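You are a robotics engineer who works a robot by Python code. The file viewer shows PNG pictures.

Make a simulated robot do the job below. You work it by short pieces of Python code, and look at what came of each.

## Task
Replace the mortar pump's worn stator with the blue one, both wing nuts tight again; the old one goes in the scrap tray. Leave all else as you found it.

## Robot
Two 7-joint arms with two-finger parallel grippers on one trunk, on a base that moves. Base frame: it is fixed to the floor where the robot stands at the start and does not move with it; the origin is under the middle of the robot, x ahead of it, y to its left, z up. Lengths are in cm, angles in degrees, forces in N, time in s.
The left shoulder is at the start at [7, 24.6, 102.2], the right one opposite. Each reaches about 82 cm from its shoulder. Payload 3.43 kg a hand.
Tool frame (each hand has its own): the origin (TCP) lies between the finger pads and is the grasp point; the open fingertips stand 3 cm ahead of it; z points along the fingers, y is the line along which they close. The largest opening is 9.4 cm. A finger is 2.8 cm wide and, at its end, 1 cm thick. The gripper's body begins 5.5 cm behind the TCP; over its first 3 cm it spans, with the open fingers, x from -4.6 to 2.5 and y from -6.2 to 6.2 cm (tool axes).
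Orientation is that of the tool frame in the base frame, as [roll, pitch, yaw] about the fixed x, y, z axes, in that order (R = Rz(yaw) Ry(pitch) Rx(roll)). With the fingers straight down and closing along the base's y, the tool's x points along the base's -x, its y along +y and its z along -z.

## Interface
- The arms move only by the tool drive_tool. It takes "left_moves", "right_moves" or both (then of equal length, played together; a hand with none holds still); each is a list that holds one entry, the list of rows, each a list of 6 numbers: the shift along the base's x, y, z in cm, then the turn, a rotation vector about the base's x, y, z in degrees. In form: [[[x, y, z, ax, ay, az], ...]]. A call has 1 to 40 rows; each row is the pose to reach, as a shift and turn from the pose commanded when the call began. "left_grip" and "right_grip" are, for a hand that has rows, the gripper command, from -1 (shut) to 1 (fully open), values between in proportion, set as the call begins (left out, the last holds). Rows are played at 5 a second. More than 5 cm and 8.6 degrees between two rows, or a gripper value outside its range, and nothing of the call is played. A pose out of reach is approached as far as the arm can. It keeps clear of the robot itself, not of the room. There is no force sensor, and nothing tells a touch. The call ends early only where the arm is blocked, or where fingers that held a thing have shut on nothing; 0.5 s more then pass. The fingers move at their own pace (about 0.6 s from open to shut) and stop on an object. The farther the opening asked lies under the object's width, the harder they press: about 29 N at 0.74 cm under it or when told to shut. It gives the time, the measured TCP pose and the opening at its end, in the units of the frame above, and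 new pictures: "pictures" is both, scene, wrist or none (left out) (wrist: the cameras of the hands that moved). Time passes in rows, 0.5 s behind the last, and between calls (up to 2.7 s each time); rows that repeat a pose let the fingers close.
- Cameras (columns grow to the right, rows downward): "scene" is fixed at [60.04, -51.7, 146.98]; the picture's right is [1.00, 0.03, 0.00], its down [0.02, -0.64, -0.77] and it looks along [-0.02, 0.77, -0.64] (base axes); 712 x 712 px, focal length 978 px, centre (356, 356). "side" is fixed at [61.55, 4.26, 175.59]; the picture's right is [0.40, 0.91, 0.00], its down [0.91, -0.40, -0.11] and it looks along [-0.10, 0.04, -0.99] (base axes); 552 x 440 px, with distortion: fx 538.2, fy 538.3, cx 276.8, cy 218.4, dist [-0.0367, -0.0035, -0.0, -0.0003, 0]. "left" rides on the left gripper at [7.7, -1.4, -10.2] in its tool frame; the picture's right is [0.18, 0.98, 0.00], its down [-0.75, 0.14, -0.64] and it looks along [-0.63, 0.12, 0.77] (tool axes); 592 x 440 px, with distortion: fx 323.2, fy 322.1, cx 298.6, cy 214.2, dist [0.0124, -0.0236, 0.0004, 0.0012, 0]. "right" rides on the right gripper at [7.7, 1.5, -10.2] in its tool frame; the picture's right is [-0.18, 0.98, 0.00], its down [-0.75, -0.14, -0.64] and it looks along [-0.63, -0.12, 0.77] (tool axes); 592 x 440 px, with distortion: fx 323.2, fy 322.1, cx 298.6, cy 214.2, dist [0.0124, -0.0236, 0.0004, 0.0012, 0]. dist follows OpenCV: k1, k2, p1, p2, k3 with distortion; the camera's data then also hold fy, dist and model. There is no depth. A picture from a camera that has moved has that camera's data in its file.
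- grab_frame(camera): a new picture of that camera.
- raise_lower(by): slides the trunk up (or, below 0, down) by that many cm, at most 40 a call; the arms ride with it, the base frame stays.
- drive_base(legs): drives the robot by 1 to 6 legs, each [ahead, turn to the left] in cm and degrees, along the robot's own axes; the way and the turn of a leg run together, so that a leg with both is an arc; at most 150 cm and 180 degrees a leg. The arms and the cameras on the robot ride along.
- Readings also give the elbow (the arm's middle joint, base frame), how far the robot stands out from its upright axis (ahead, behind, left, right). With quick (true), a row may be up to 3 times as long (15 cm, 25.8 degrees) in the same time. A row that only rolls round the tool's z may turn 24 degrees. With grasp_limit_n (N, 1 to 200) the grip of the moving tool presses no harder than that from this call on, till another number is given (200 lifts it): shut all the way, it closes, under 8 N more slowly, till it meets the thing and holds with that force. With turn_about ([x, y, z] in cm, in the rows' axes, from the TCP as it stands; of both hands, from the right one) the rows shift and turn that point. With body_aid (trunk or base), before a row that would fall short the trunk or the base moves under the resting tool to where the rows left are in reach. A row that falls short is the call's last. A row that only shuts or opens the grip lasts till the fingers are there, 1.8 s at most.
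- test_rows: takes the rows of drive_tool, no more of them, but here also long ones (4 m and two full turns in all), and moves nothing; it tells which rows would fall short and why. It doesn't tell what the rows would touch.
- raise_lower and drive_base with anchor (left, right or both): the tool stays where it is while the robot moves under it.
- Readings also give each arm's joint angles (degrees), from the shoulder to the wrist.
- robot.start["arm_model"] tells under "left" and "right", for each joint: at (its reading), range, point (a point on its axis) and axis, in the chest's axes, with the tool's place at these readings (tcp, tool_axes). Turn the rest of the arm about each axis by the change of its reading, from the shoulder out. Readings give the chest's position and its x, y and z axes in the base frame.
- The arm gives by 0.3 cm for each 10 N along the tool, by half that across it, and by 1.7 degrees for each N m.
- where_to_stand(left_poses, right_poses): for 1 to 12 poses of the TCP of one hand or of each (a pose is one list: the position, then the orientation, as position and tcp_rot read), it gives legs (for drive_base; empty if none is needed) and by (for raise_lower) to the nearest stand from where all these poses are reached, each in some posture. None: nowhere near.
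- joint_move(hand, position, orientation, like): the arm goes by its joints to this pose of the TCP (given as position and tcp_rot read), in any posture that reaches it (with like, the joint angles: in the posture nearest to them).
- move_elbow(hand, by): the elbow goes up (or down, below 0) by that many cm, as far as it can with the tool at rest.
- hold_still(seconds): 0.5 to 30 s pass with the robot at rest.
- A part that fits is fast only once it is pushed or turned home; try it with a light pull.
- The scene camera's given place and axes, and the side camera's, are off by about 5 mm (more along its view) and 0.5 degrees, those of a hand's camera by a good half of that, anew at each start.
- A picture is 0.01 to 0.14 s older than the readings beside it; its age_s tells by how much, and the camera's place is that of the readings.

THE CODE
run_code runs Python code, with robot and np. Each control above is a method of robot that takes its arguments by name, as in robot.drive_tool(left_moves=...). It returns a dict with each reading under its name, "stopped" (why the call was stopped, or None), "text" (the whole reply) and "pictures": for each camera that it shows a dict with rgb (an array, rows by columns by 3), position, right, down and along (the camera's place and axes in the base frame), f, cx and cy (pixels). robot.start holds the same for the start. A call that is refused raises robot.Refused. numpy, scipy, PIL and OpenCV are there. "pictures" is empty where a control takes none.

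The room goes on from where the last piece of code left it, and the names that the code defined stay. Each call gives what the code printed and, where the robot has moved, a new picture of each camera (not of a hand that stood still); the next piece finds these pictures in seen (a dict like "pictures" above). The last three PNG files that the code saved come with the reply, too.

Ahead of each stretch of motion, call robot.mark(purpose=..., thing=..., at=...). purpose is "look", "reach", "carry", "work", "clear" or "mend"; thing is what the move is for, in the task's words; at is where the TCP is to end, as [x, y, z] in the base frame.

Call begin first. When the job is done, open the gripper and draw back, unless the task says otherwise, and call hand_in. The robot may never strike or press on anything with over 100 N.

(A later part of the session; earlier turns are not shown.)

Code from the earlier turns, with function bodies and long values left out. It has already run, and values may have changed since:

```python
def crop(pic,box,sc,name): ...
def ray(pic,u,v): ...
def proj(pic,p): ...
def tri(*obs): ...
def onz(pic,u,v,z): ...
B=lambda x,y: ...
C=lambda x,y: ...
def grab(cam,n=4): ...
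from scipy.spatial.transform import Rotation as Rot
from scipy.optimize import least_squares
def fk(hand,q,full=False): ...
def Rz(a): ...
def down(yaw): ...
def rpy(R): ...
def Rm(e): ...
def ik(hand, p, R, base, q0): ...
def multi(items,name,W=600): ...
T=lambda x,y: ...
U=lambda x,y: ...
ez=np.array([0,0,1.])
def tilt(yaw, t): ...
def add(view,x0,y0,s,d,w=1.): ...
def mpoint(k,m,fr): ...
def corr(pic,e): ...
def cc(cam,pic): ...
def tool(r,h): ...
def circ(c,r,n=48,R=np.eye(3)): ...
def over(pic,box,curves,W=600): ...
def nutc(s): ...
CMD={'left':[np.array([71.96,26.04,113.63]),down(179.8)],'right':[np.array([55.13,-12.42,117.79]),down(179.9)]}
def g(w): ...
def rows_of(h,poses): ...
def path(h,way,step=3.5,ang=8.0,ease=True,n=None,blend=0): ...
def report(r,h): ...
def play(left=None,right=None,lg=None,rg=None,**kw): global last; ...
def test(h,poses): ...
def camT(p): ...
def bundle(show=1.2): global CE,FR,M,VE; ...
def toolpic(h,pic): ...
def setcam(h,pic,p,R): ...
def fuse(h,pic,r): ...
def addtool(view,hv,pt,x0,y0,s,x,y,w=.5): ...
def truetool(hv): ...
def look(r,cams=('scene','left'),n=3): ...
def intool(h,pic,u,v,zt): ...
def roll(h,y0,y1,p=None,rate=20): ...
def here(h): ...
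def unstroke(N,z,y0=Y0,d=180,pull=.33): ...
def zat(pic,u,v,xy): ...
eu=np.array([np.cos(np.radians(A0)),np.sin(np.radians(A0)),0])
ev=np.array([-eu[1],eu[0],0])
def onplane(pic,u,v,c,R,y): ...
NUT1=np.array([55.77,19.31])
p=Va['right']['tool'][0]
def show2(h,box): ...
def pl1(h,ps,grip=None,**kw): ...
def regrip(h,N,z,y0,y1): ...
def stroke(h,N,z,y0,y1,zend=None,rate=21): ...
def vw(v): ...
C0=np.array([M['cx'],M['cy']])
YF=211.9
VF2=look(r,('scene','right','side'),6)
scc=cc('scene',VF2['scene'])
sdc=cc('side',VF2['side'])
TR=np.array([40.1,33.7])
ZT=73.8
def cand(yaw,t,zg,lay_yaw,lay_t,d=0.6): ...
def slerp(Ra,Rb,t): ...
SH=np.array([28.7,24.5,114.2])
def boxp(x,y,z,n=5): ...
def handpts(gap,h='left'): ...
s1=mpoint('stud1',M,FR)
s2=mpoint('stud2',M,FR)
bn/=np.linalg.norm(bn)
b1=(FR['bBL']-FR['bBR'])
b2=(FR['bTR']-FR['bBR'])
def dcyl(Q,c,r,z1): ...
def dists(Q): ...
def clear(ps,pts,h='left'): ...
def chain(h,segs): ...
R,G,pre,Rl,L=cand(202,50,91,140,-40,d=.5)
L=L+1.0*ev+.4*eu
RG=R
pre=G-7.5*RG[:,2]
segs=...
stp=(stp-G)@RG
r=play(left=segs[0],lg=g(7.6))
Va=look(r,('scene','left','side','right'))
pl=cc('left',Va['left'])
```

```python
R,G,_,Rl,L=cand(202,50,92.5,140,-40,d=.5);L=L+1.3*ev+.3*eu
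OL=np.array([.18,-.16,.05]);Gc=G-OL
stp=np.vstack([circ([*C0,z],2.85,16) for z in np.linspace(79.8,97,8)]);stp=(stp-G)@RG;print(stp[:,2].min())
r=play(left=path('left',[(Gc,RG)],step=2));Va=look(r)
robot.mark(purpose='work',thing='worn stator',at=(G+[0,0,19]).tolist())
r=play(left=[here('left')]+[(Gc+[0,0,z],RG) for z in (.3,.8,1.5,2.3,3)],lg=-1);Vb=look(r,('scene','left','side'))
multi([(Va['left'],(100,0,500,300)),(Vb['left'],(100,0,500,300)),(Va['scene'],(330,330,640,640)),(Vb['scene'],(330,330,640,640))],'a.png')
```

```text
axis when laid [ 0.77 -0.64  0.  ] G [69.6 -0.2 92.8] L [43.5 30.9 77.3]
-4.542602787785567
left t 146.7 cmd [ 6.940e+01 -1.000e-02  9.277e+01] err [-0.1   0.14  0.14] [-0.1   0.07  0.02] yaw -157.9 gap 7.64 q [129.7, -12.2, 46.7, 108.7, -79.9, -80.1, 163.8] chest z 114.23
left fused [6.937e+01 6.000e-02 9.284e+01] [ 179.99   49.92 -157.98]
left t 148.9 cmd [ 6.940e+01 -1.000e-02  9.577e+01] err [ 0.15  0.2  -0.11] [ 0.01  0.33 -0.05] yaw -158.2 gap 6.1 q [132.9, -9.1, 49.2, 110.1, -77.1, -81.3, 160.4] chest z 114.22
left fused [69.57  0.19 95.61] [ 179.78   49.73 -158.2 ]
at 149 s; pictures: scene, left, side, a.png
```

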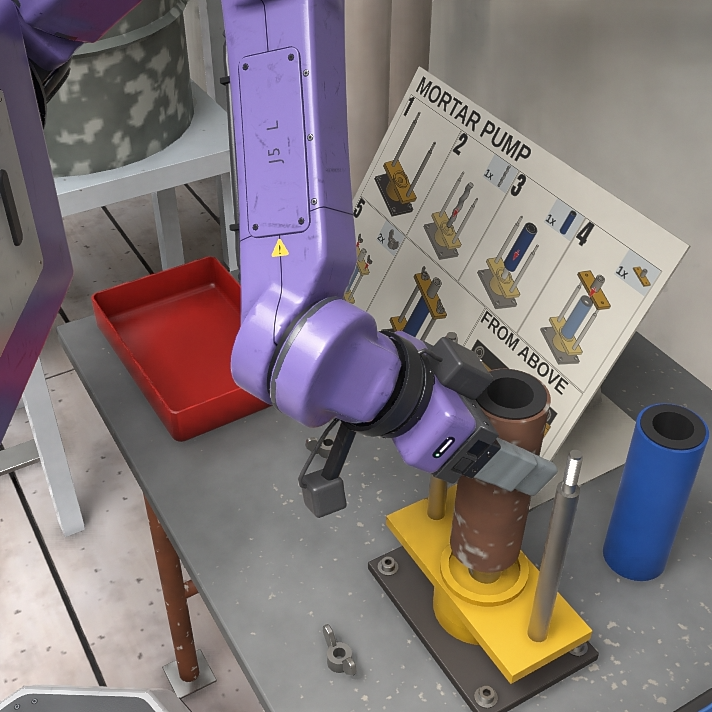

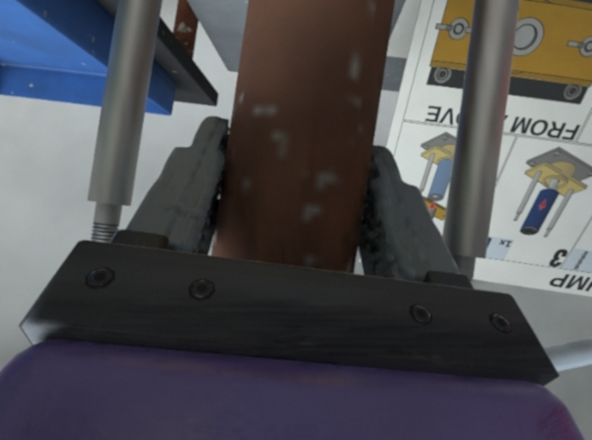

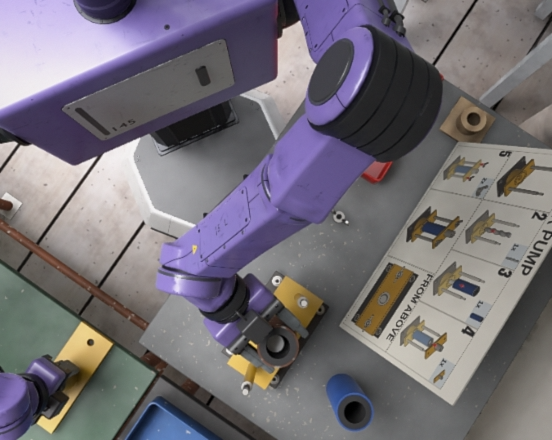

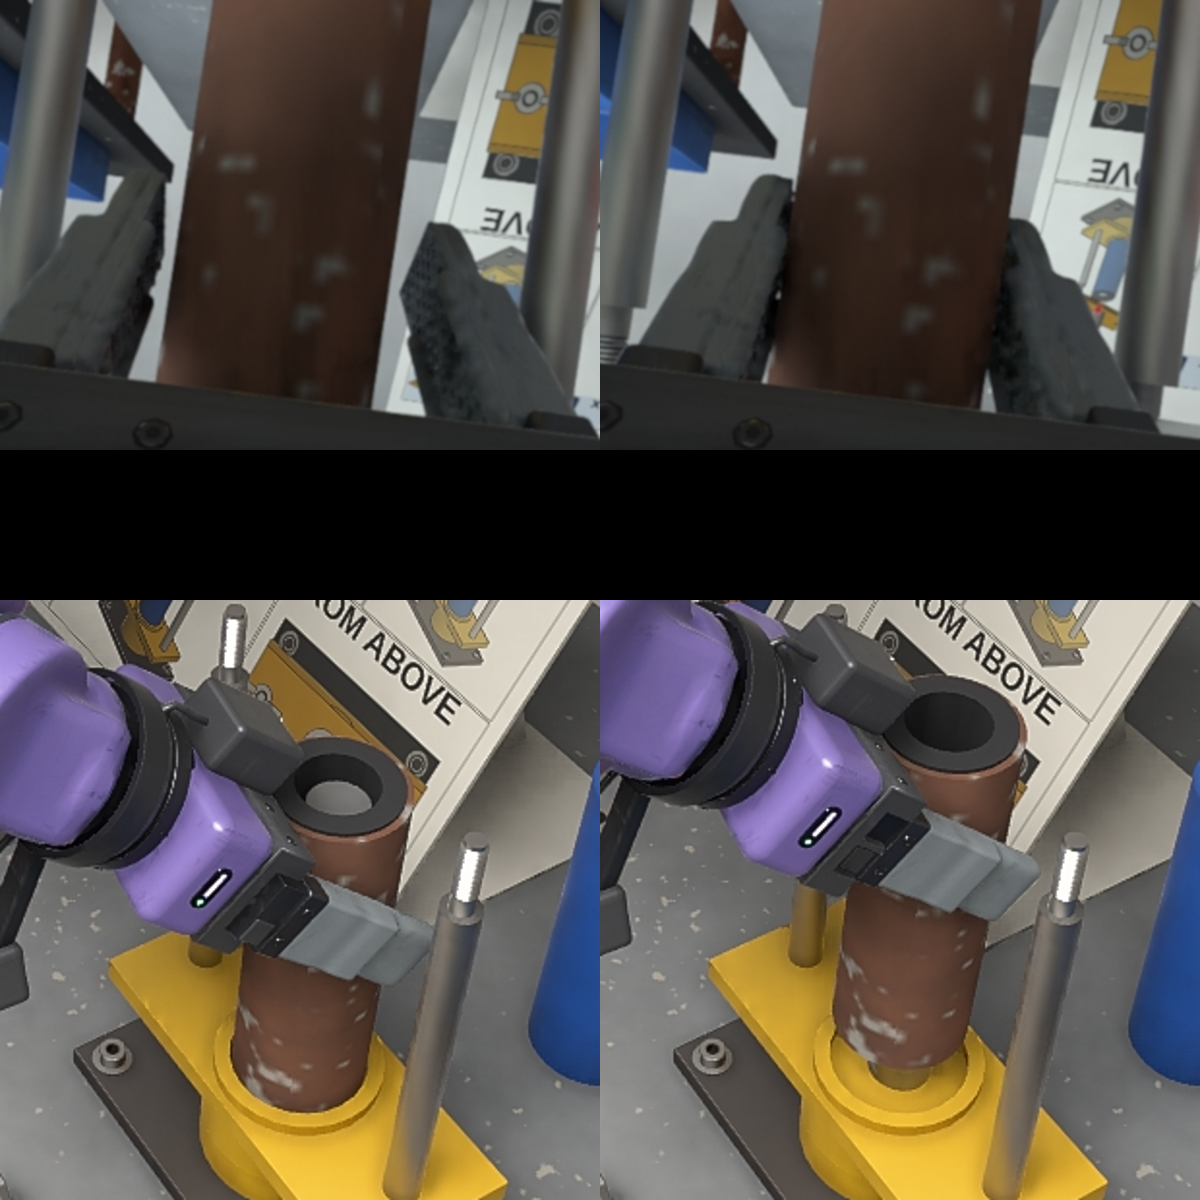

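```python
def fitcirc(pics,c0,r,sign=0,win=2.5,fixz=False,n=40,fitr=False):
    # fit a horizontal circle to the strongest edges near its projection
    from scipy.ndimage import map_coordinates,gaussian_filter
    c=np.array(c0,float);G_=[gaussian_filter(p['rgb'].astype(float),(.6,.6,0)) for p in pics]
    for it in range(4):
        E=[]
        for p,im in zip(pics,G_):
            a=proj(p,circ(c,r,n+1)[:-1]);t=np.roll(a,-1,0)-np.roll(a,1,0);nn=np.c_[t[:,1],-t[:,0]];nn/=np.linalg.norm(nn,axis=1)[:,None]
            nn*=np.sign(((a-a.mean(0))*nn).sum(1))[:,None]
            s=np.arange(-win,win+.01,.125);q=a[:,None]+s[None,:,None]*nn[:,None]
            I=np.stack([map_coordinates(im[...,k],[q[...,1],q[...,0]],order=3,mode='nearest') for k in range(3)],-1)
            d=np.gradient(I,axis=1);d=np.linalg.norm(d,axis=2) if sign==0 else sign*d.mean(2)
            j=d.argmax(1);ok=(j>0)&(j<len(s)-1)&(d.max(1)>.3*np.median(d.max(1)))
            E.append((q[np.arange(n),j],nn,ok))
        def f(x):
            cc_=np.array([x[0],x[1],c[2] if fixz else x[2]])
            return np.concatenate([(((proj(p,circ(cc_,x[3] if fitr else r,n+1)[:-1])-e)*nn).sum(1))[ok] for p,(e,nn,ok) in zip(pics,E)])
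        s_=least_squares(f,np.r_[c,r],loss='cauchy',f_scale=.3);c=np.array([*s_.x[:2],c[2] if fixz else s_.x[2]]);r=s_.x[3] if fitr else r
    return c.round(2),round(float(r),2),round(float(np.median(np.abs(s_.fun))),2)
print('seated',fitcirc([cc('scene',VF2['scene']),cc('side',VF2['side'])],[*C0,97],1.62,1,fitr=True))
print('now',fitcirc([cc('scene',Vb['scene']),cc('side',Vb['side'])],tri((scc,514,392.5),(sdc,277.5,345))[0],1.62,1,fitr=True))
print('blue',fitcirc([cc('scene',Vb['scene']),cc('side',Vb['side'])],FR['blue'],1.62,1,fitr=True))
multi([(Vb['side'],(240,310,320,390)),(Vb['scene'],(430,520,540,630))],'a.png')
```

```text
seated (array([69.93, -0.12, 97.02]), 1.66, 0.13)
now (array([70.08,  0.31, 99.83]), 1.65, 0.13)
blue (array([84.96,  6.52, 90.9 ]), 1.66, 0.12)
at 149 s; pictures: a.png
```

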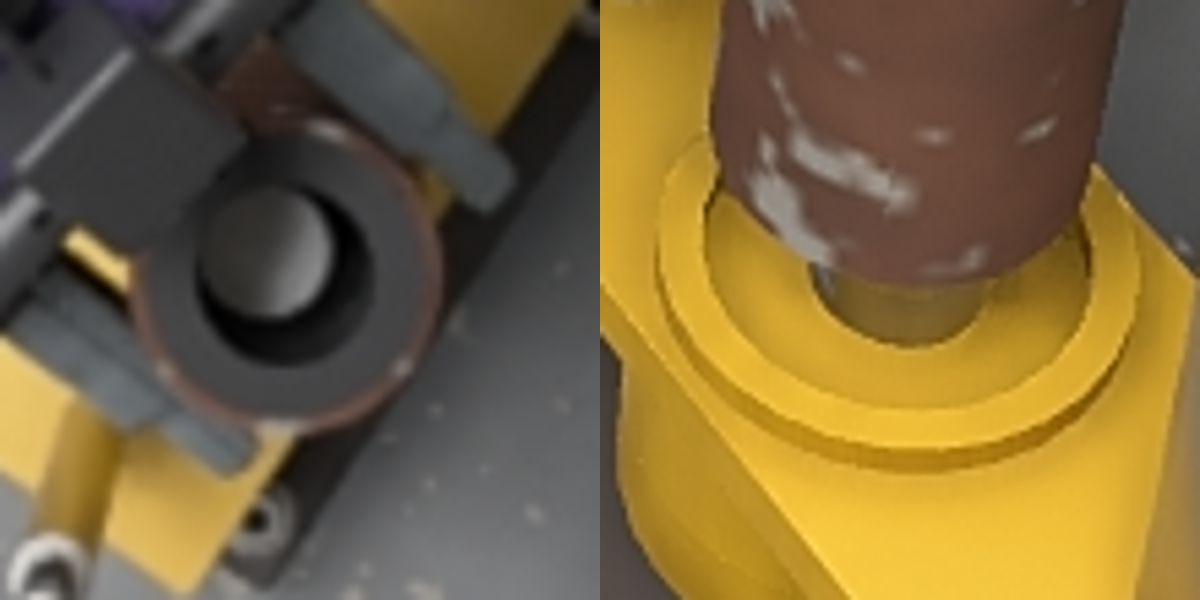

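```python
Gc=Gc+[-.08,-.25,0]
r=play(left=[(Gc+[0,0,z],RG) for z in (3.6,4.8,6.4,8.2,10,11.8,13.6,15.4,17.2,18.8,19.8)]);Va=look(r,('scene','left','side'))
multi([(Vb['left'],(100,0,500,300)),(Va['left'],(100,0,500,300)),(Va['scene'],(340,120,680,460)),(Va['scene'],(380,390,620,630))],'a.png')
Lc=L-[.1,0,0]
carry=path('left',[(G+[0,0,22]-5*eu,slerp(RG,Rl,.08)),([58,11,111],slerp(RG,Rl,.35)),([54,25,98],slerp(RG,Rl,.75)),(Lc+[2.5,0,8],Rl)],step=3.2,blend=1.2)
clear(carry,handpts(6.1));clear(carry,stp);dn=[(Lc+[.5,0,4],Rl),(Lc+[0,0,2],Rl),(Lc,Rl)];clear(dn,handpts(7.4));clear(dn,stp)
test('left',carry+dn)
```

```text
left t 151.5 cmd [ 69.32  -0.26 112.57] err [ 0.27  0.07 -0.26] [0.13 0.37 0.01] yaw -158.3 gap 6.04 q [147.5, 3.1, 60.9, 107.2, -57.9, -91.3, 141.6] chest z 114.21
left fused [ 69.6   -0.19 112.34] [ 179.53   49.7  -158.41]
{'rod1': (8.4, 7), 'rod2': (10.1, 0), 'rotor': (14.0, 0), 'blue': (24.0, 0), 'board': (11.8, 19), 'tray': (3.2, 19), 'table': (8.3, 19), 'low': (20.9, 19), 'nut1': (11.6, 19), 'chest': (5.8, 8)}
wrist dist 28.8 42.1
{'rod1': (3.5, 0), 'rod2': (4.2, 0), 'rotor': (3.9, 0), 'blue': (15.7, 0), 'board': (13.0, 19), 'tray': (3.9, 19), 'table': (8.3, 19), 'low': (19.1, 5), 'nut1': (11.0, 18), 'chest': (7.1, 10)}
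wrist dist 28.8 42.1
{'rod1': (13.5, 0), 'rod2': (27.9, 0), 'rotor': (20.0, 0), 'blue': (26.1, 0), 'board': (9.6, 2), 'tray': (0.2, 2), 'table': (0.3, 2), 'low': (16.9, 2), 'nut1': (7.5, 2), 'chest': (7.0, 1)}
wrist dist 30.3 32.5
{'rod1': (29.2, 0), 'rod2': (43.3, 0), 'rotor': (35.5, 0), 'blue': (41.4, 0), 'board': (11.6, 2), 'tray': (1.5, 2), 'table': (0.3, 2), 'low': (27.4, 0), 'nut1': (11.1, 0), 'chest': (11.1, 0)}
wrist dist 30.3 32.5
every row is in reach
at 152 s; pictures: scene, left, side, a.png
```

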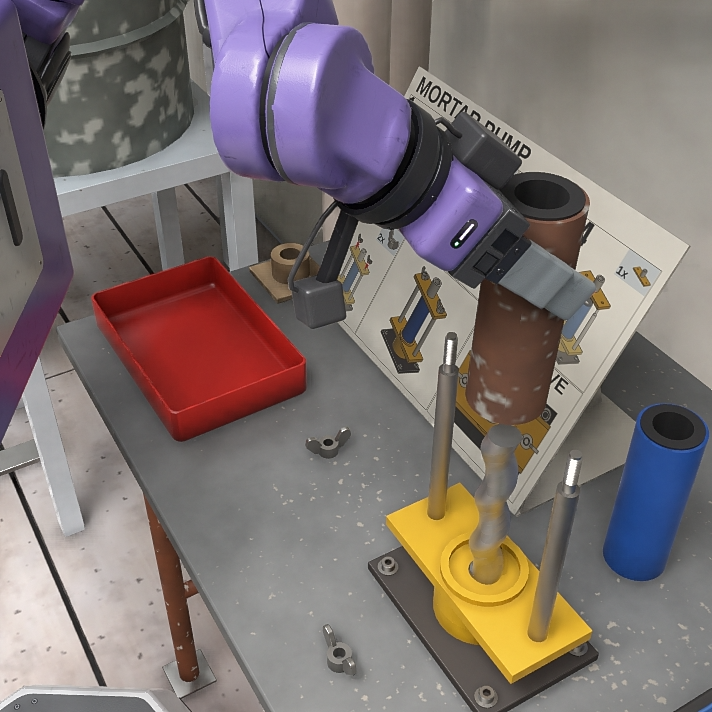

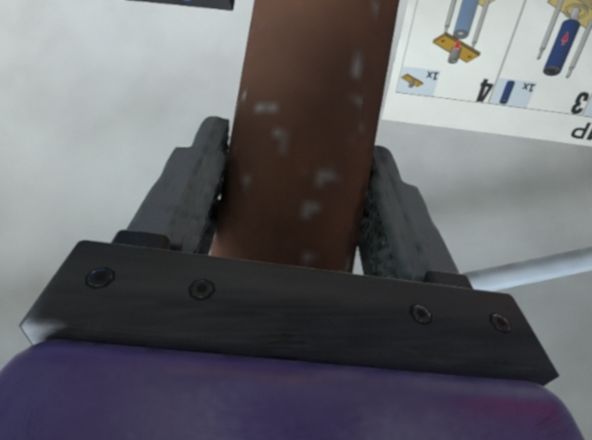

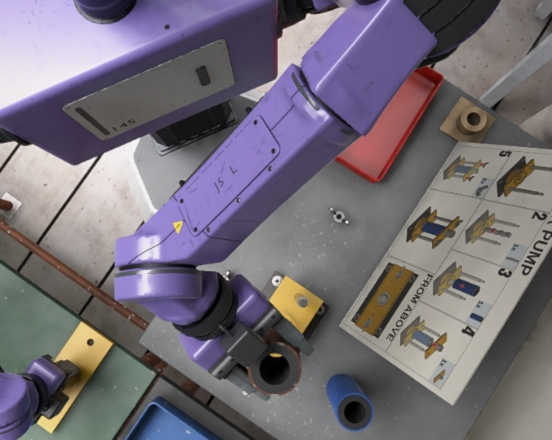

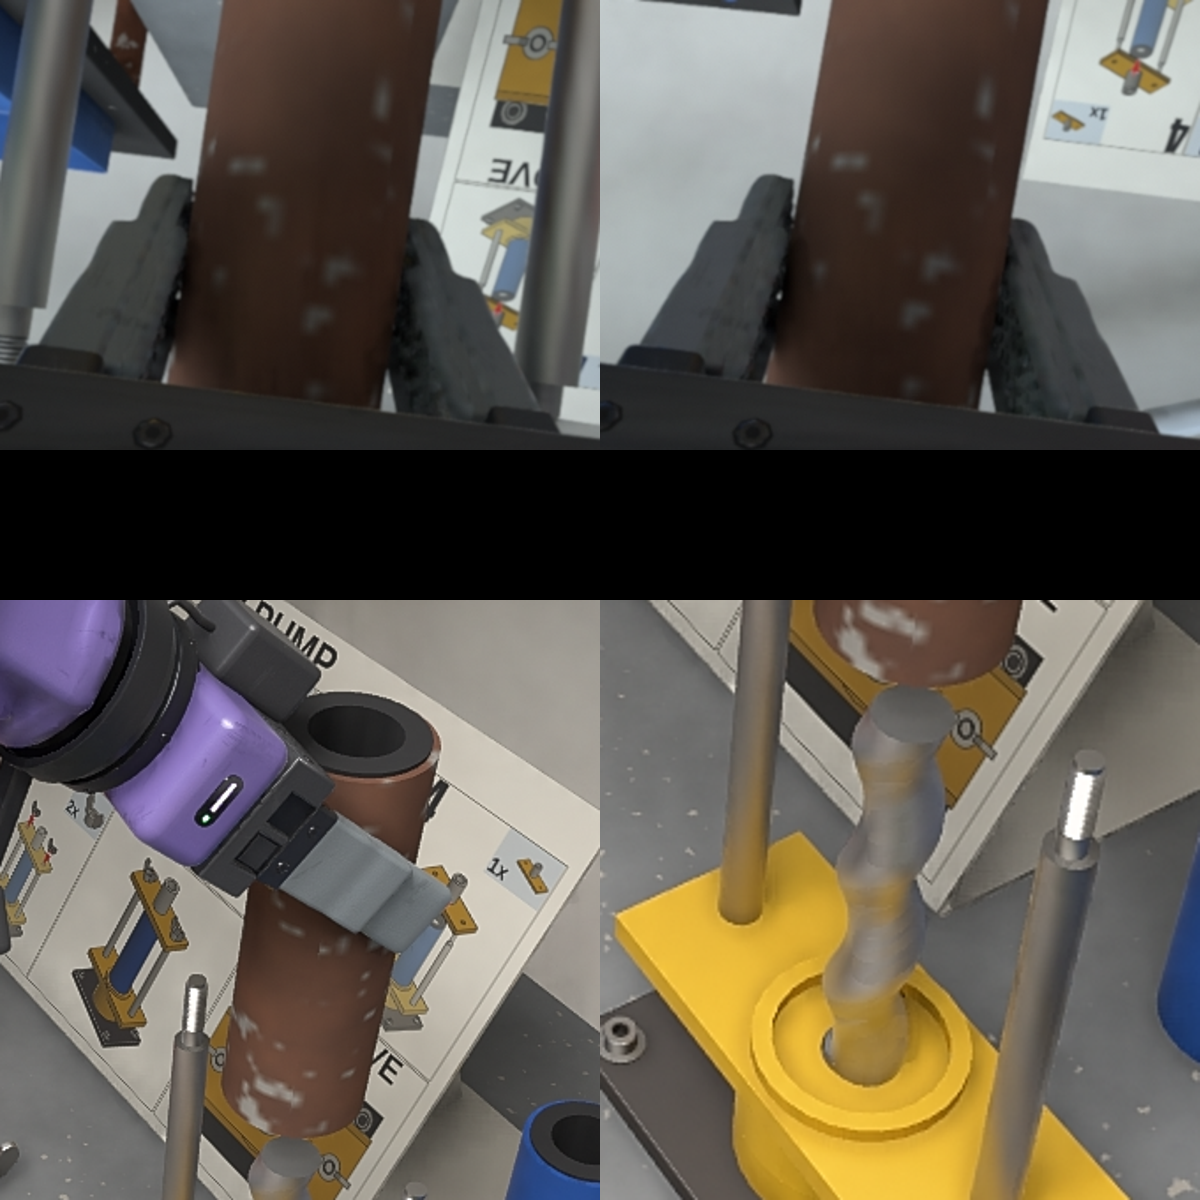

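```python
Vrot=Va
_,_,_,Rl,L=cand(202,50,92.5,134,-40,d=.5);L=L+.9*ev;Lc=L-[.15,0,0]
carry=path('left',[(G+[0,0,22]-5*eu,slerp(RG,Rl,.08)),([58,11,111],slerp(RG,Rl,.35)),([54,25,98],slerp(RG,Rl,.75)),(Lc+[2.2,0,7.5],Rl)],step=3.2,blend=1.2)
clear(carry,handpts(6.1));clear(carry,stp);dn=[(Lc+[.5,0,4],Rl),(Lc+[0,0,2],Rl),(Lc,Rl)];clear(dn,handpts(7.2));clear(dn,stp)
t=robot.test_rows(left_moves=[rows_of('left',carry+dn)])['text'];print(t)
assert 'every row' in t
robot.mark(purpose='carry',thing='worn stator',at=L.tolist())
r=play(left=carry);Vb=look(r,('scene','left','side'))
p,R=Vb['left']['tool'];cs=[p+stp[:16]@R.T,p+stp[-16:]@R.T]
multi([(Va['left'],(100,0,500,300)),(Vb['left'],(100,0,500,300)),over(cc('scene',Vb['scene']),(70,170,370,470),cs),over(cc('side',Vb['side']),(280,20,470,210),cs)],'a.png')
```

```text
axis when laid [ 0.69 -0.72 -0.  ] G [69.6 -0.2 92.8] L [43.2 30.5 77.3]
{'rod1': (8.5, 7), 'rod2': (10.1, 0), 'rotor': (14.0, 0), 'blue': (24.0, 0), 'board': (12.7, 19), 'tray': (3.0, 19), 'table': (7.8, 19), 'low': (20.1, 19), 'nut1': (11.3, 19), 'chest': (5.6, 8)}
wrist dist 27.9 42.1
{'rod1': (3.5, 2), 'rod2': (4.2, 0), 'rotor': (3.9, 0), 'blue': (15.7, 0), 'board': (14.0, 19), 'tray': (4.3, 19), 'table': (7.8, 19), 'low': (19.2, 4), 'nut1': (10.6, 18), 'chest': (7.5, 10)}
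wrist dist 27.9 42.1
{'rod1': (13.0, 0), 'rod2': (27.2, 0), 'rotor': (19.3, 0), 'blue': (26.6, 2), 'board': (10.6, 2), 'tray': (0.8, 2), 'table': (0.3, 2), 'low': (16.2, 2), 'nut1': (7.3, 2), 'chest': (5.6, 1)}
wrist dist 29.3 31.6
{'rod1': (29.1, 0), 'rod2': (43.2, 0), 'rotor': (35.4, 0), 'blue': (41.1, 0), 'board': (12.7, 2), 'tray': (2.0, 2), 'table': (0.3, 2), 'low': (27.2, 0), 'nut1': (10.9, 0), 'chest': (9.8, 0)}
wrist dist 29.3 31.6
every row is in reach
left t 156.0 cmd [44.75 31.28 84.83] err [ 2.21 -1.14  3.53] [-1.58 -5.68  2.57] yaw 138.7 gap 6.05 q [117.4, 64.9, 39.4, 139.4, -47.3, -120.0, 68.7] chest z 114.18
t: 156.0
left_position: [46.96, 30.14, 88.36]
left_tcp_rot: [176.5, -34.8, 138.7]
left_finger_gap: 6.05
left_joint angles: [117.4, 64.9, 39.4, 139.4, -47.3, -120.0, 68.7]
left_elbow: [42.58, 49.63, 118.64]
right_position: [62.19, -36.12, 85.09]
right_tcp_rot: [-180.0, 0.0, -148.3]
right_finger_gap: 3.79
right_joint angles: [118.4, 80.5, 42.3, 119.4, -71.8, -83.8, 30.3]
right_elbow: [35.56, -52.72, 115.29]
left joints allow a turn about the tool's z of: [270.0, -180.0]
trunk travel left (down, up): [-72.3, 11.7]
robot x, y, heading: [21.46, -0.21, 0.0]
stands out: [46.6, 27.2, 57.3, 60.0]
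chest position: [21.73, -0.03, 114.18]
chest axes: [[1.0, -0.0042, -0.0011], [0.0042, 1.0, 0.0007], [0.0011, -0.0007, 1.0]]
stopped in row 20 (left hand): the arm was blocked; the commanded pose is now the measured one
Traceback (most recent call last):
  File "code50", line 9, in <module>
    r=play(left=carry);Vb=look(r,('scene','left','side'))
  File "code12", line 43, in play
    if r['stopped']: print(r['text']);raise RuntimeError('stopped: '+str(r['stopped']))
                                      ^^^^^^^^^^^^^^^^^^^^^^^^^^^^^^^^^^^^^^^^^^^^^^^^^
RuntimeError: stopped: stopped in row 20 (left hand): the arm was blocked; the commanded pose is now the measured one
at 156 s; pictures: scene, left, side
```

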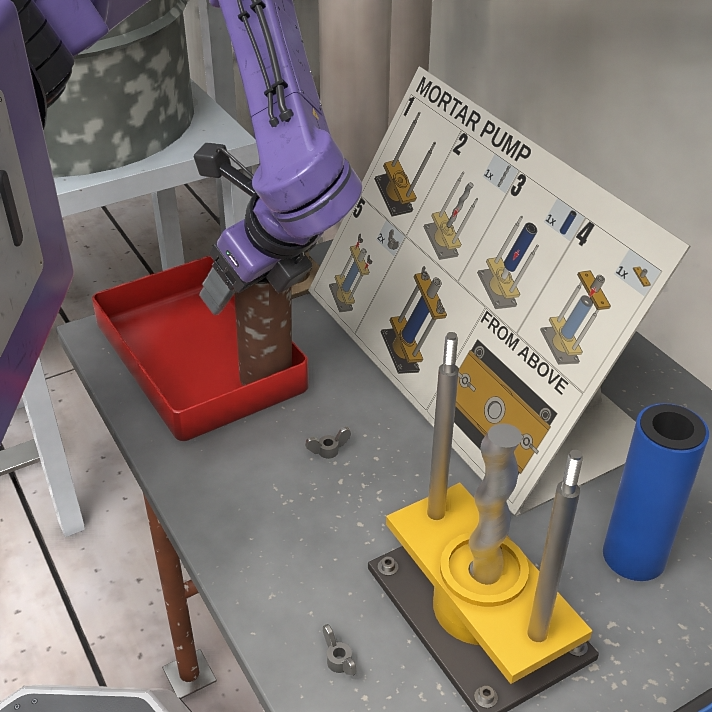

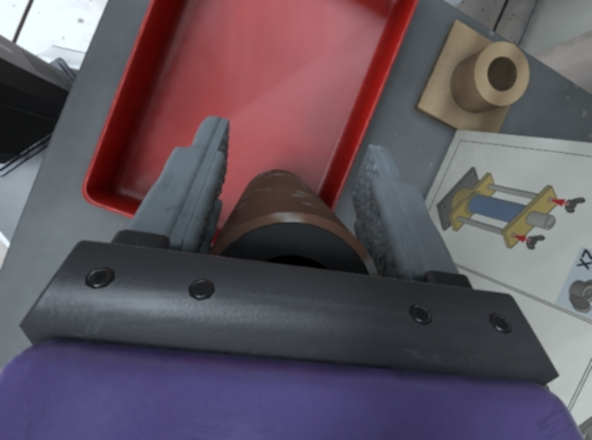

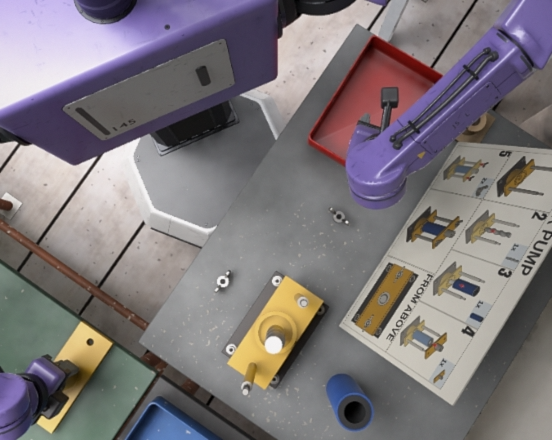

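```python
r=last;Vb=look(r,('scene','left','side'),6)
CMD['left']=[Vb['left']['tool'][0].copy(),Vb['left']['tool'][1].copy()]
crop(Vb['scene'],(180,230,340,420),6,'a.png');crop(Vb['left'],(170,100,450,300),4,'b.png')
multi([(VF2['side'],(295,25,455,195)),(Vb['side'],(295,25,455,195))],'c.png')
```

```text
left fused [46.94 30.14 88.33] [176.43 -34.84 138.72]
at 156 s; pictures: a.png, b.png, c.png
```

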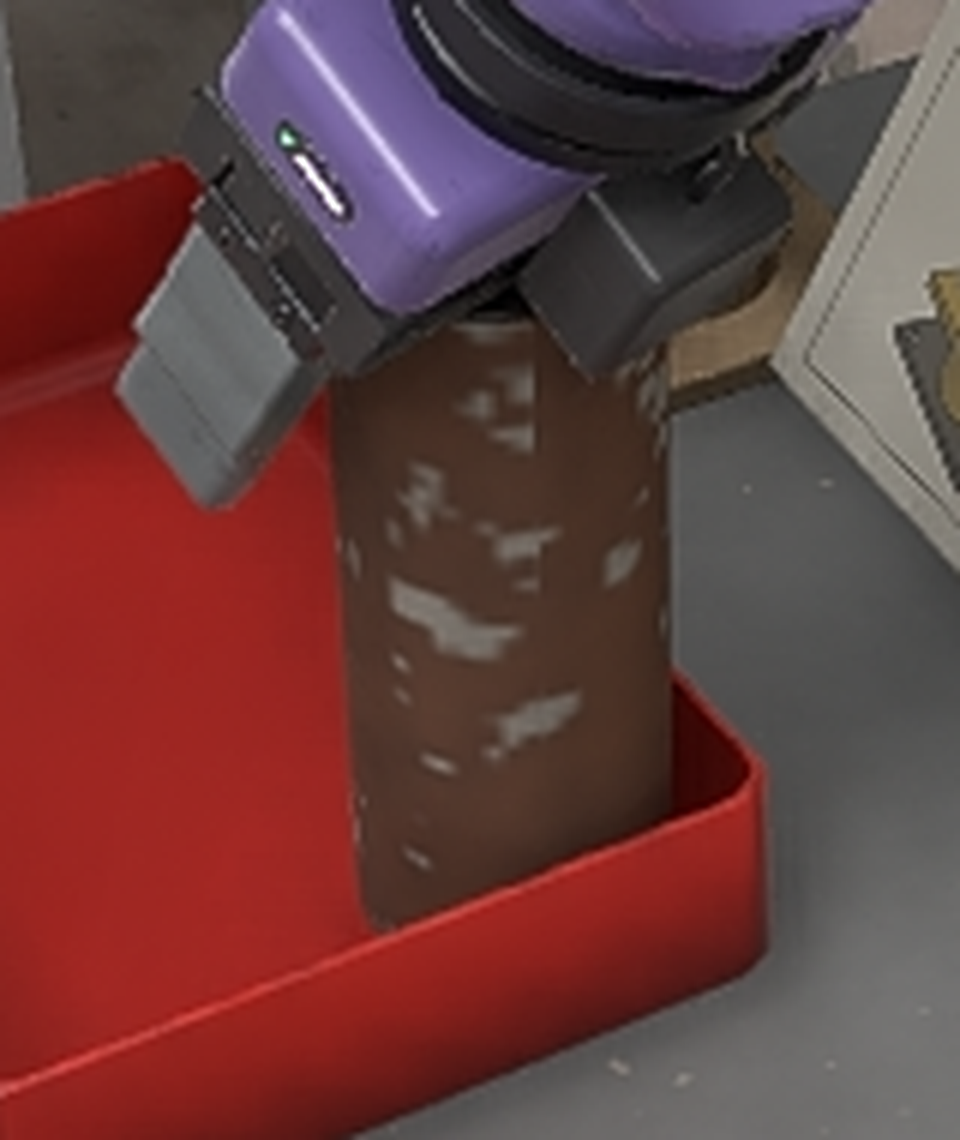

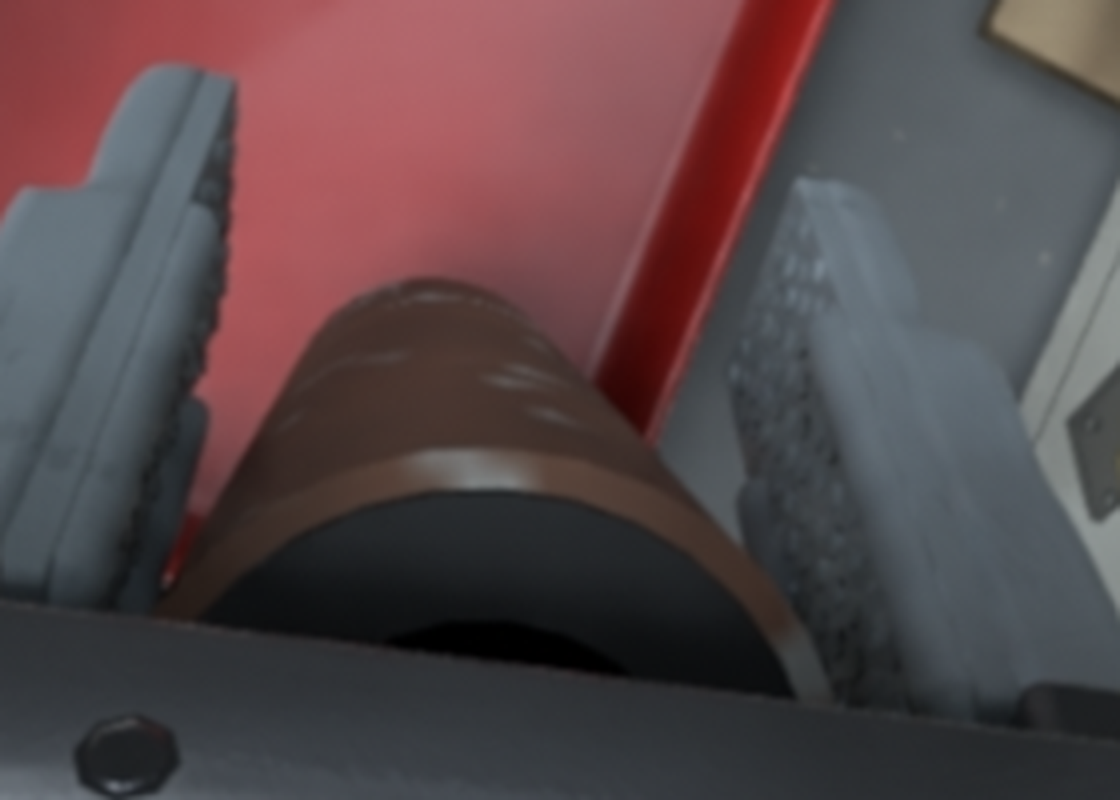

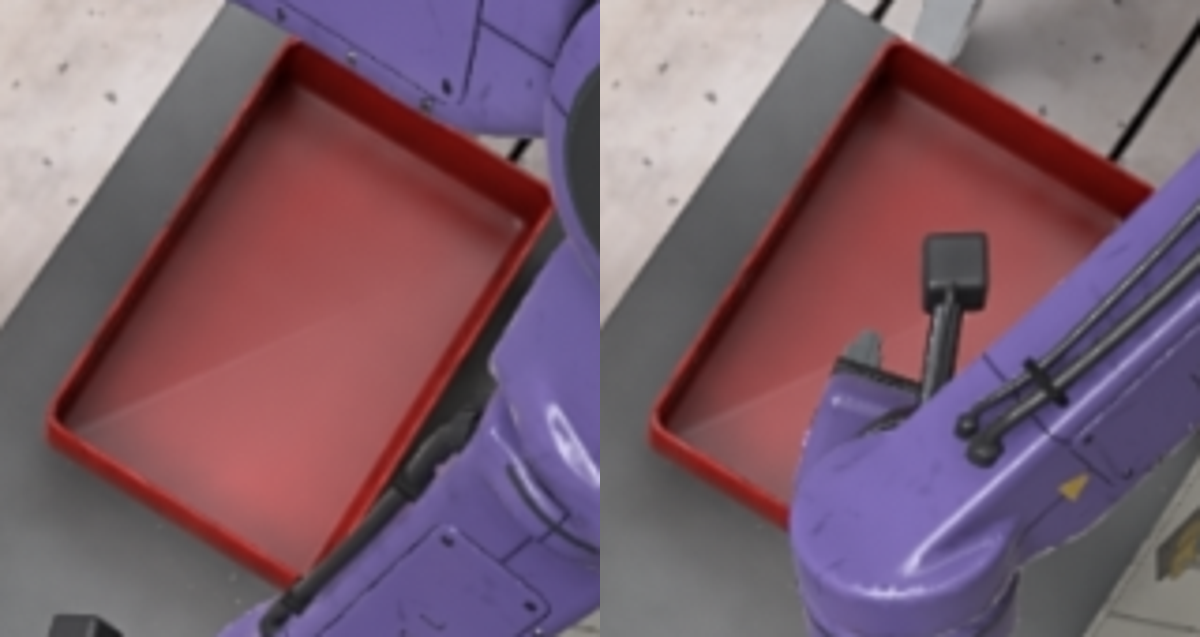

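```python
pl=cc('left',Vb['left']);scc=cc('scene',Vb['scene'])
topp=np.array([(207,622),(260,572),(340,520),(410,497),(480,490),(560,500),(640,532),(720,595),(785,692)])/4+[170,100]-.5
topo=np.array([(160,614),(230,545),(320,485),(400,457),(480,450),(580,462),(670,505),(760,585),(830,690)])/4+[170,100]-.5
botp=np.array([(330,318),(375,287),(430,277),(485,290),(525,325)])/4+[170,100]-.5
sil=np.array([(329,400),(340,600),(352,800),(360,895),(669,400),(671,600),(673,780)])/6+[180,230]-.5
print(fitcirc([cc('scene',VF2['scene']),cc('side',VF2['side'])],[69.93,-.12,97.02],2.55,0,fitr=True,win=1.5))
def f(x):
    b=x[:3];Rr=Rot.from_rotvec([x[3],x[4],0],degrees=True).as_matrix();a=Rr[:,2];out=[]
    for pts,h,rad in [(topp,17.15,2.58),(topo,16.9,2.9),(botp,.2,2.9)]:
        for u,v in pts:
            o,d=ray(pl,u,v);c=b+a*h;t=(c-o)@a/(d@a);out.append((np.linalg.norm(o+t*d-c)-rad)*320/t)
    for u,v in sil:
        o,d=ray(scc,u,v);n=np.cross(d,a);n/=np.linalg.norm(n);out.append((abs((b-o)@n)-2.9)*9)
    return out
s=least_squares(f,[48,28,74.1,0,0]);print(s.x.round(2),np.abs(s.fun).max().round(2))
SB=s.x[:3];SA=Rot.from_rotvec([s.x[3],s.x[4],0],degrees=True).as_matrix()[:,2]
p,R=Vb['left']['tool'];print('top',(SB+17.15*SA).round(2),'in tool',(R.T@(SB+17.15*SA-p)).round(2),'axis in tool',(R.T@SA).round(2))
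print('in tray',((SB-[*TR,0])@Rz(32.5)).round(2))
```

```text
(array([69.89, -0.26, 97.07]), 2.66, 0.25)
[48.34 29.78 74.34  6.52  2.88] 2.26
top [49.2  27.84 91.36] in tool [-0.91  0.03 -4.33] axis in tool [ 0.47  0.   -0.88]
in tray [ 4.84 -7.73 74.34]
at 156 s; pictures: none, as the robot has not moved
```

```python
p,R=CMD['left'];tp=R.T@(SB+17.15*SA-p)
Rfix=Rot.align_vectors([ez],[SA])[0].as_matrix();Rn=Rz(14)@Rfix@R;print(rpy(Rn).round(1))
top0=SB+17.15*SA;top1=np.array([*SB[:2],74.0+17.15])-.9*eu
ps=[]
for t,dz in [(.1,.3),(.3,.45),(.55,.5),(.8,.45),(1,.3),(1,.08)]:
    Rt=slerp(R,Rn,t);ps.append((top0+t*(top1-top0)+[0,0,dz]-Rt@tp,Rt))
clear(ps,handpts(6.1));t=robot.test_rows(left_moves=[rows_of('left',ps)])['text'];print(t);assert 'every row' in t
robot.mark(purpose='mend',thing='worn stator',at=ps[-1][0].tolist())
r=play(left=ps);Va=look(r,('scene','left','side'),4)
cs=[circ(top1,2.62),circ(top1-[0,0,17],2.9),circ(top1-[0,0,8],2.9)]
multi([over(cc('scene',Va['scene']),(170,230,340,420),cs),over(cc('left',Va['left']),(170,100,450,300),cs)],'a.png')
```

```text
[179.8 -28.3 150.9]
{'rod1': (12.1, 0), 'rod2': (26.1, 0), 'rotor': (19.7, 0), 'blue': (27.5, 0), 'board': (13.6, 0), 'tray': (5.9, 5), 'table': (10.6, 5), 'low': (23.1, 0), 'nut1': (14.2, 0), 'chest': (7.5, 4)}
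wrist dist 26.0 27.4
every row is in reach
left t 157.5 cmd [45.07 30.68 87.85] err [ 0.01  0.1  -0.18] [ 0.29 -0.07 -0.09] yaw 151.0 gap 6.05 q [122.2, 81.0, 34.9, 142.6, -50.8, -119.2, 71.9] chest z 114.33
left fused [45.05 30.77 87.68] [179.48 -28.33 151.05]
at 157 s; pictures: scene, left, side, a.png
```

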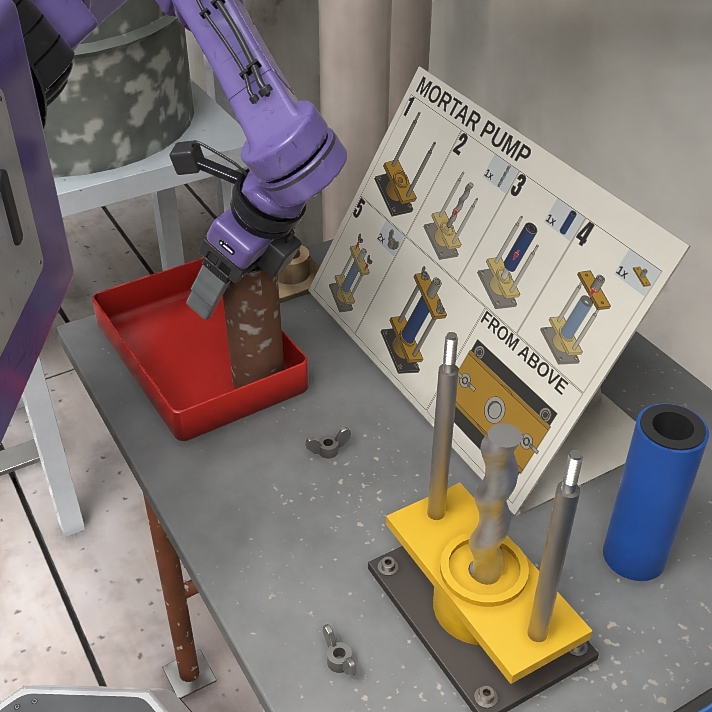

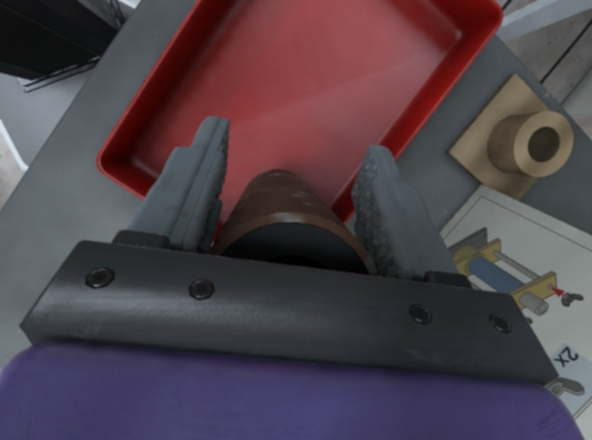

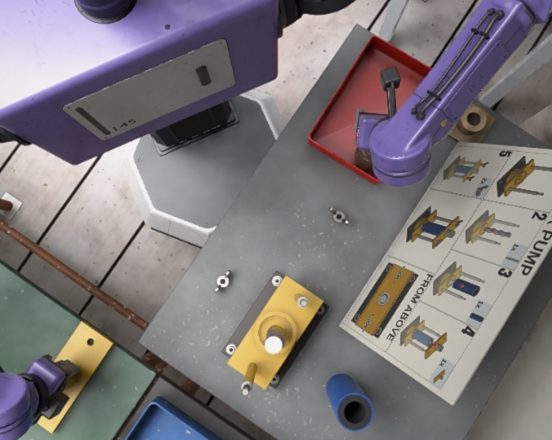

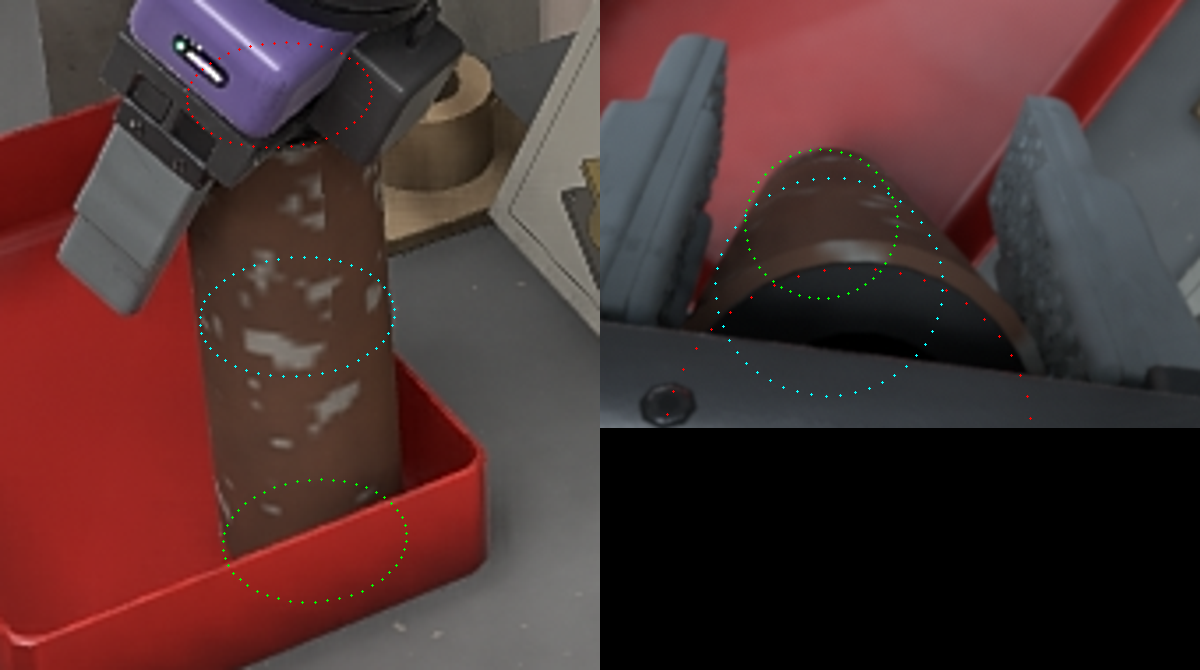

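```python
p,R=CMD['left'];hb=-R[:,0]*[1,1,0];hb/=np.linalg.norm(hb);YB=170
BL=np.array([84.96,6.54]);Bc=BL-[.2,-.05]
segs=chain('left',[([(p+3*hb+[0,0,2],R),(p+8*hb+[0,0,7],R)],dict(step=2.4,ease=False)),
 ([([62,20,105],slerp(R,down(YB),.6)),([76,11,105],down(YB)),([*Bc,100],down(YB)),([*Bc,96],down(YB))],dict(step=3.5,blend=1.2))])
old=np.vstack([circ(top1-[0,0,z],2.95,24) for z in (0,2,4,6)])
from scipy.spatial import cKDTree
print([round(float(cKDTree(old).query(q+handpts(8.4)@Rq.T)[0].min()),1) for q,Rq in segs[0]+segs[1][:4]])
clear(segs[0]+segs[1],handpts(8.4));clear([(np.array([*Bc,89.7]),down(YB))],handpts(8.4))
t=robot.test_rows(left_moves=[rows_of('left',segs[0]+segs[1]+[([*Bc,89.7],down(YB)),([*Bc,95],down(YB)),([80,4,108],down(YB)),([76,3,116],down(YB)),([*C0,116],down(YB)),([*C0,95],down(YB))])])['text'];print(t);assert 'every row' in t
robot.mark(purpose='clear',thing='worn stator',at=segs[0][-1][0].tolist())
r=play(left=[here('left')]+segs[0],lg=g(8.4))
robot.mark(purpose='reach',thing='blue stator',at=[*BL,89.7])
r=play(left=segs[1]);Va=look(r,('scene','left','side'),4)
print(fitcirc([cc('left',Va['left'])],[*BL,90.87],1.66,1,fixz=True,win=5))
multi([over(cc('left',Va['left']),(170,20,450,300),[circ([*BL,90.87],1.66)]),(Va['scene'],(512,280,712,480))],'a.png')
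```

```text
[1.3, 1.3, 1.3, 1.4, 2.5, 3.7, 6.4, 9.4, 12.5]
{'rod1': (3.8, 12), 'rod2': (9.5, 19), 'rotor': (7.6, 15), 'blue': (2.4, 19), 'board': (4.6, 19), 'tray': (6.8, 0), 'table': (11.8, 0), 'low': (14.6, 19), 'nut1': (13.7, 1), 'chest': (7.9, 0)}
wrist dist 27.1 58.9
{'rod1': (6.9, 0), 'rod2': (9.4, 0), 'rotor': (5.4, 0), 'blue': (1.3, 0), 'board': (4.0, 0), 'tray': (34.6, 0), 'table': (12.8, 0), 'low': (9.7, 0), 'nut1': (28.7, 0), 'chest': (35.8, 0)}
wrist dist 59.1 59.1
every row is in reach
left t 159.4 cmd [52.06 26.8  94.85] err [-0.17  0.16 -0.04] [ 0.33 -0.55 -0.03] yaw 151.2 gap 8.45 q [126.6, 63.1, 45.9, 132.1, -30.8, -118.1, 71.6] chest z 114.52
left t 162.8 cmd [84.76  6.59 96.  ] err [-0.04 -0.07 -0.22] [ 0.57 -0.2   0.3 ] yaw 170.3 gap 8.45 q [103.2, 7.2, 63.5, 52.0, -35.9, -95.3, 58.7] chest z 114.3
left fused [84.67  6.5  95.75] [179.35   0.2  170.29]
(array([84.99,  6.55, 90.87]), 1.66, 0.24)
at 163 s; pictures: scene, left, side, a.png
```

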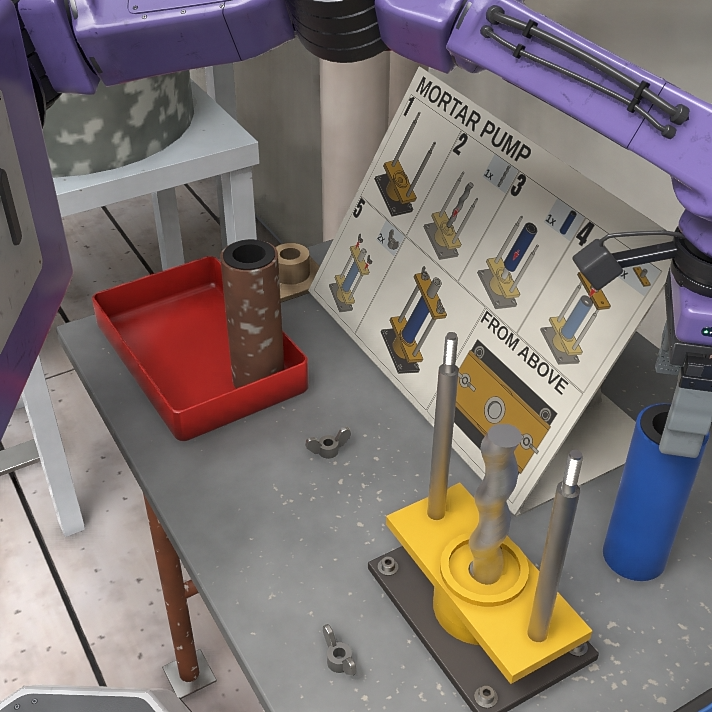

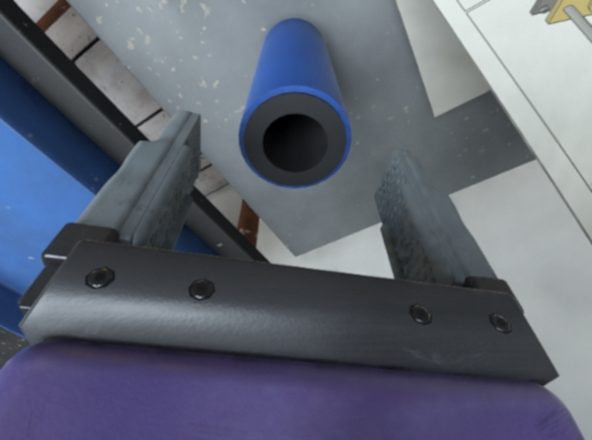

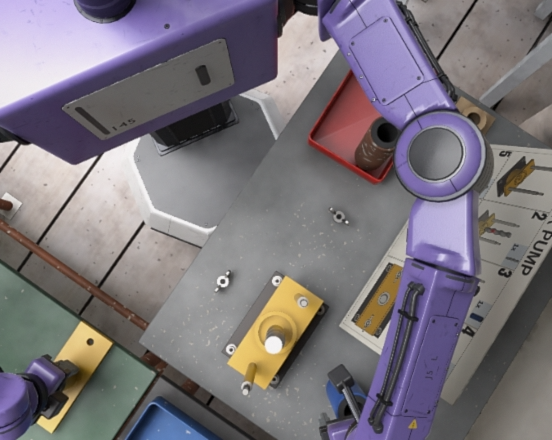

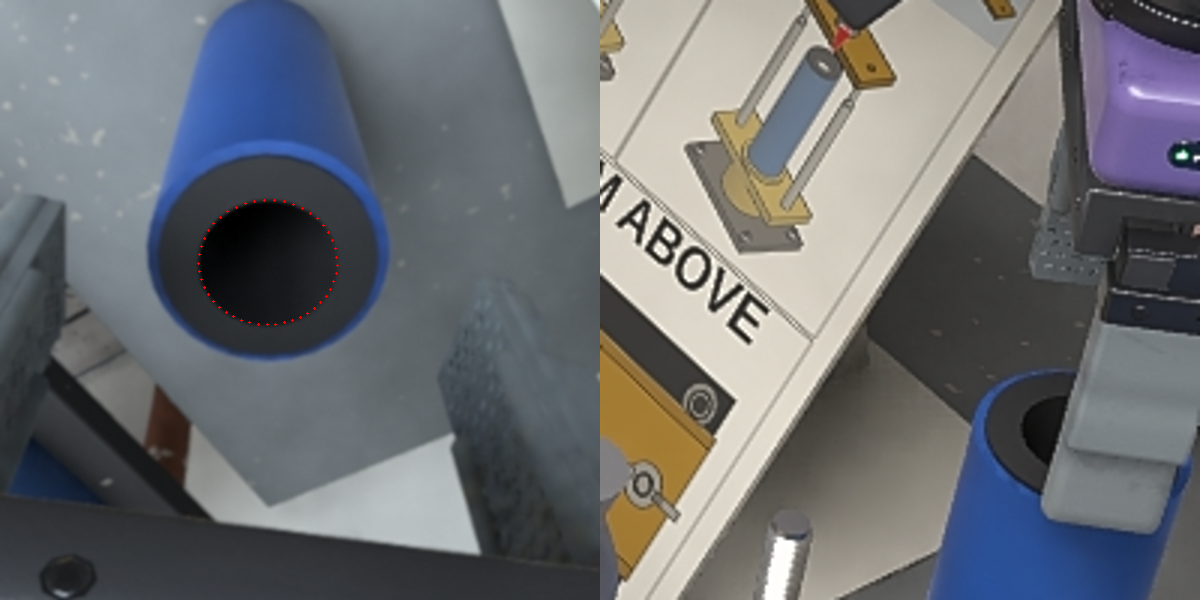

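```python
print(last['left_elbow'])
def rebase(h,dp,dr): CMD[h]=[CMD[h][0]+np.array(dp),Rot.from_rotvec(dr,degrees=True).as_matrix()@CMD[h][1]]
rebase('left',[-.07,-.03,-.2],[.5,-.25,.15])
r=play(left=path('left',[([*BL,93.5],down(YB)),([*BL,89.6],down(YB))],step=2));Va=look(r)
pl=cc('left',Va['left']);print(fitcirc([pl],[*BL,90.87],1.66,1,fixz=True,win=6))
assert np.linalg.norm(Va['left']['tool'][0][:2]-BL)<.4
robot.mark(purpose='carry',thing='blue stator',at=[*C0,95.8])
stb=np.vstack([circ([0,0,z],3,16) for z in np.linspace(-1.3,15.9,8)])
ps=path('left',[([*BL,93],down(YB)),([81,4.5,108],down(YB)),([78,3.6,117.5],down(YB)),([*C0,116.5],down(YB)),([*C0,113.8],down(YB))],step=3,blend=1)
clear(ps,stb);clear(ps,handpts(6.1));test('left',ps)
r=play(left=[here('left')],lg=-1);VB0=look(r)
multi([(Va['left'],(170,20,450,300)),(VB0['left'],(170,20,450,300)),(Va['scene'],(512,390,712,590)),(VB0['scene'],(512,390,712,590))],'a.png')
```

```text
[57.42, 25.48, 119.55]
left t 164.2 cmd [84.96  6.54 89.6 ] err [-0.13  0.07 -0.11] [ 0.06 -0.21  0.3 ] yaw 170.3 gap 8.45 q [96.7, 6.4, 62.7, 49.9, -41.4, -88.6, 55.5] chest z 114.34
left fused [84.95  6.6  89.43] [179.87   0.23 170.32]
(array([85.11,  6.62, 90.87]), 1.66, 0.32)
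{'rod1': (3.3, 14), 'rod2': (3.4, 12), 'rotor': (2.2, 14), 'blue': (-2.6, 4), 'board': (6.2, 3), 'tray': (34.5, 3), 'table': (1.4, 0), 'low': (7.9, 3), 'nut1': (26.0, 2), 'chest': (29.0, 14)}
wrist dist 51.5 59.2
{'rod1': (7.1, 0), 'rod2': (8.7, 2), 'rotor': (6.2, 0), 'blue': (-0.0, 1), 'board': (4.5, 0), 'tray': (35.5, 0), 'table': (14.2, 0), 'low': (11.3, 0), 'nut1': (29.5, 0), 'chest': (21.0, 14)}
wrist dist 51.5 59.2
every row is in reach
left t 165.2 cmd [84.96  6.54 89.6 ] err [-0.02 -0.01 -0.09] [ 0.06 -0.21  0.4 ] yaw 170.4 gap 5.77 q [96.7, 6.3, 62.6, 49.7, -41.2, -88.7, 55.5] chest z 114.33
left fused [84.95  6.56 89.5 ] [179.89   0.25 170.42]
at 165 s; pictures: scene, left, side, a.png
```

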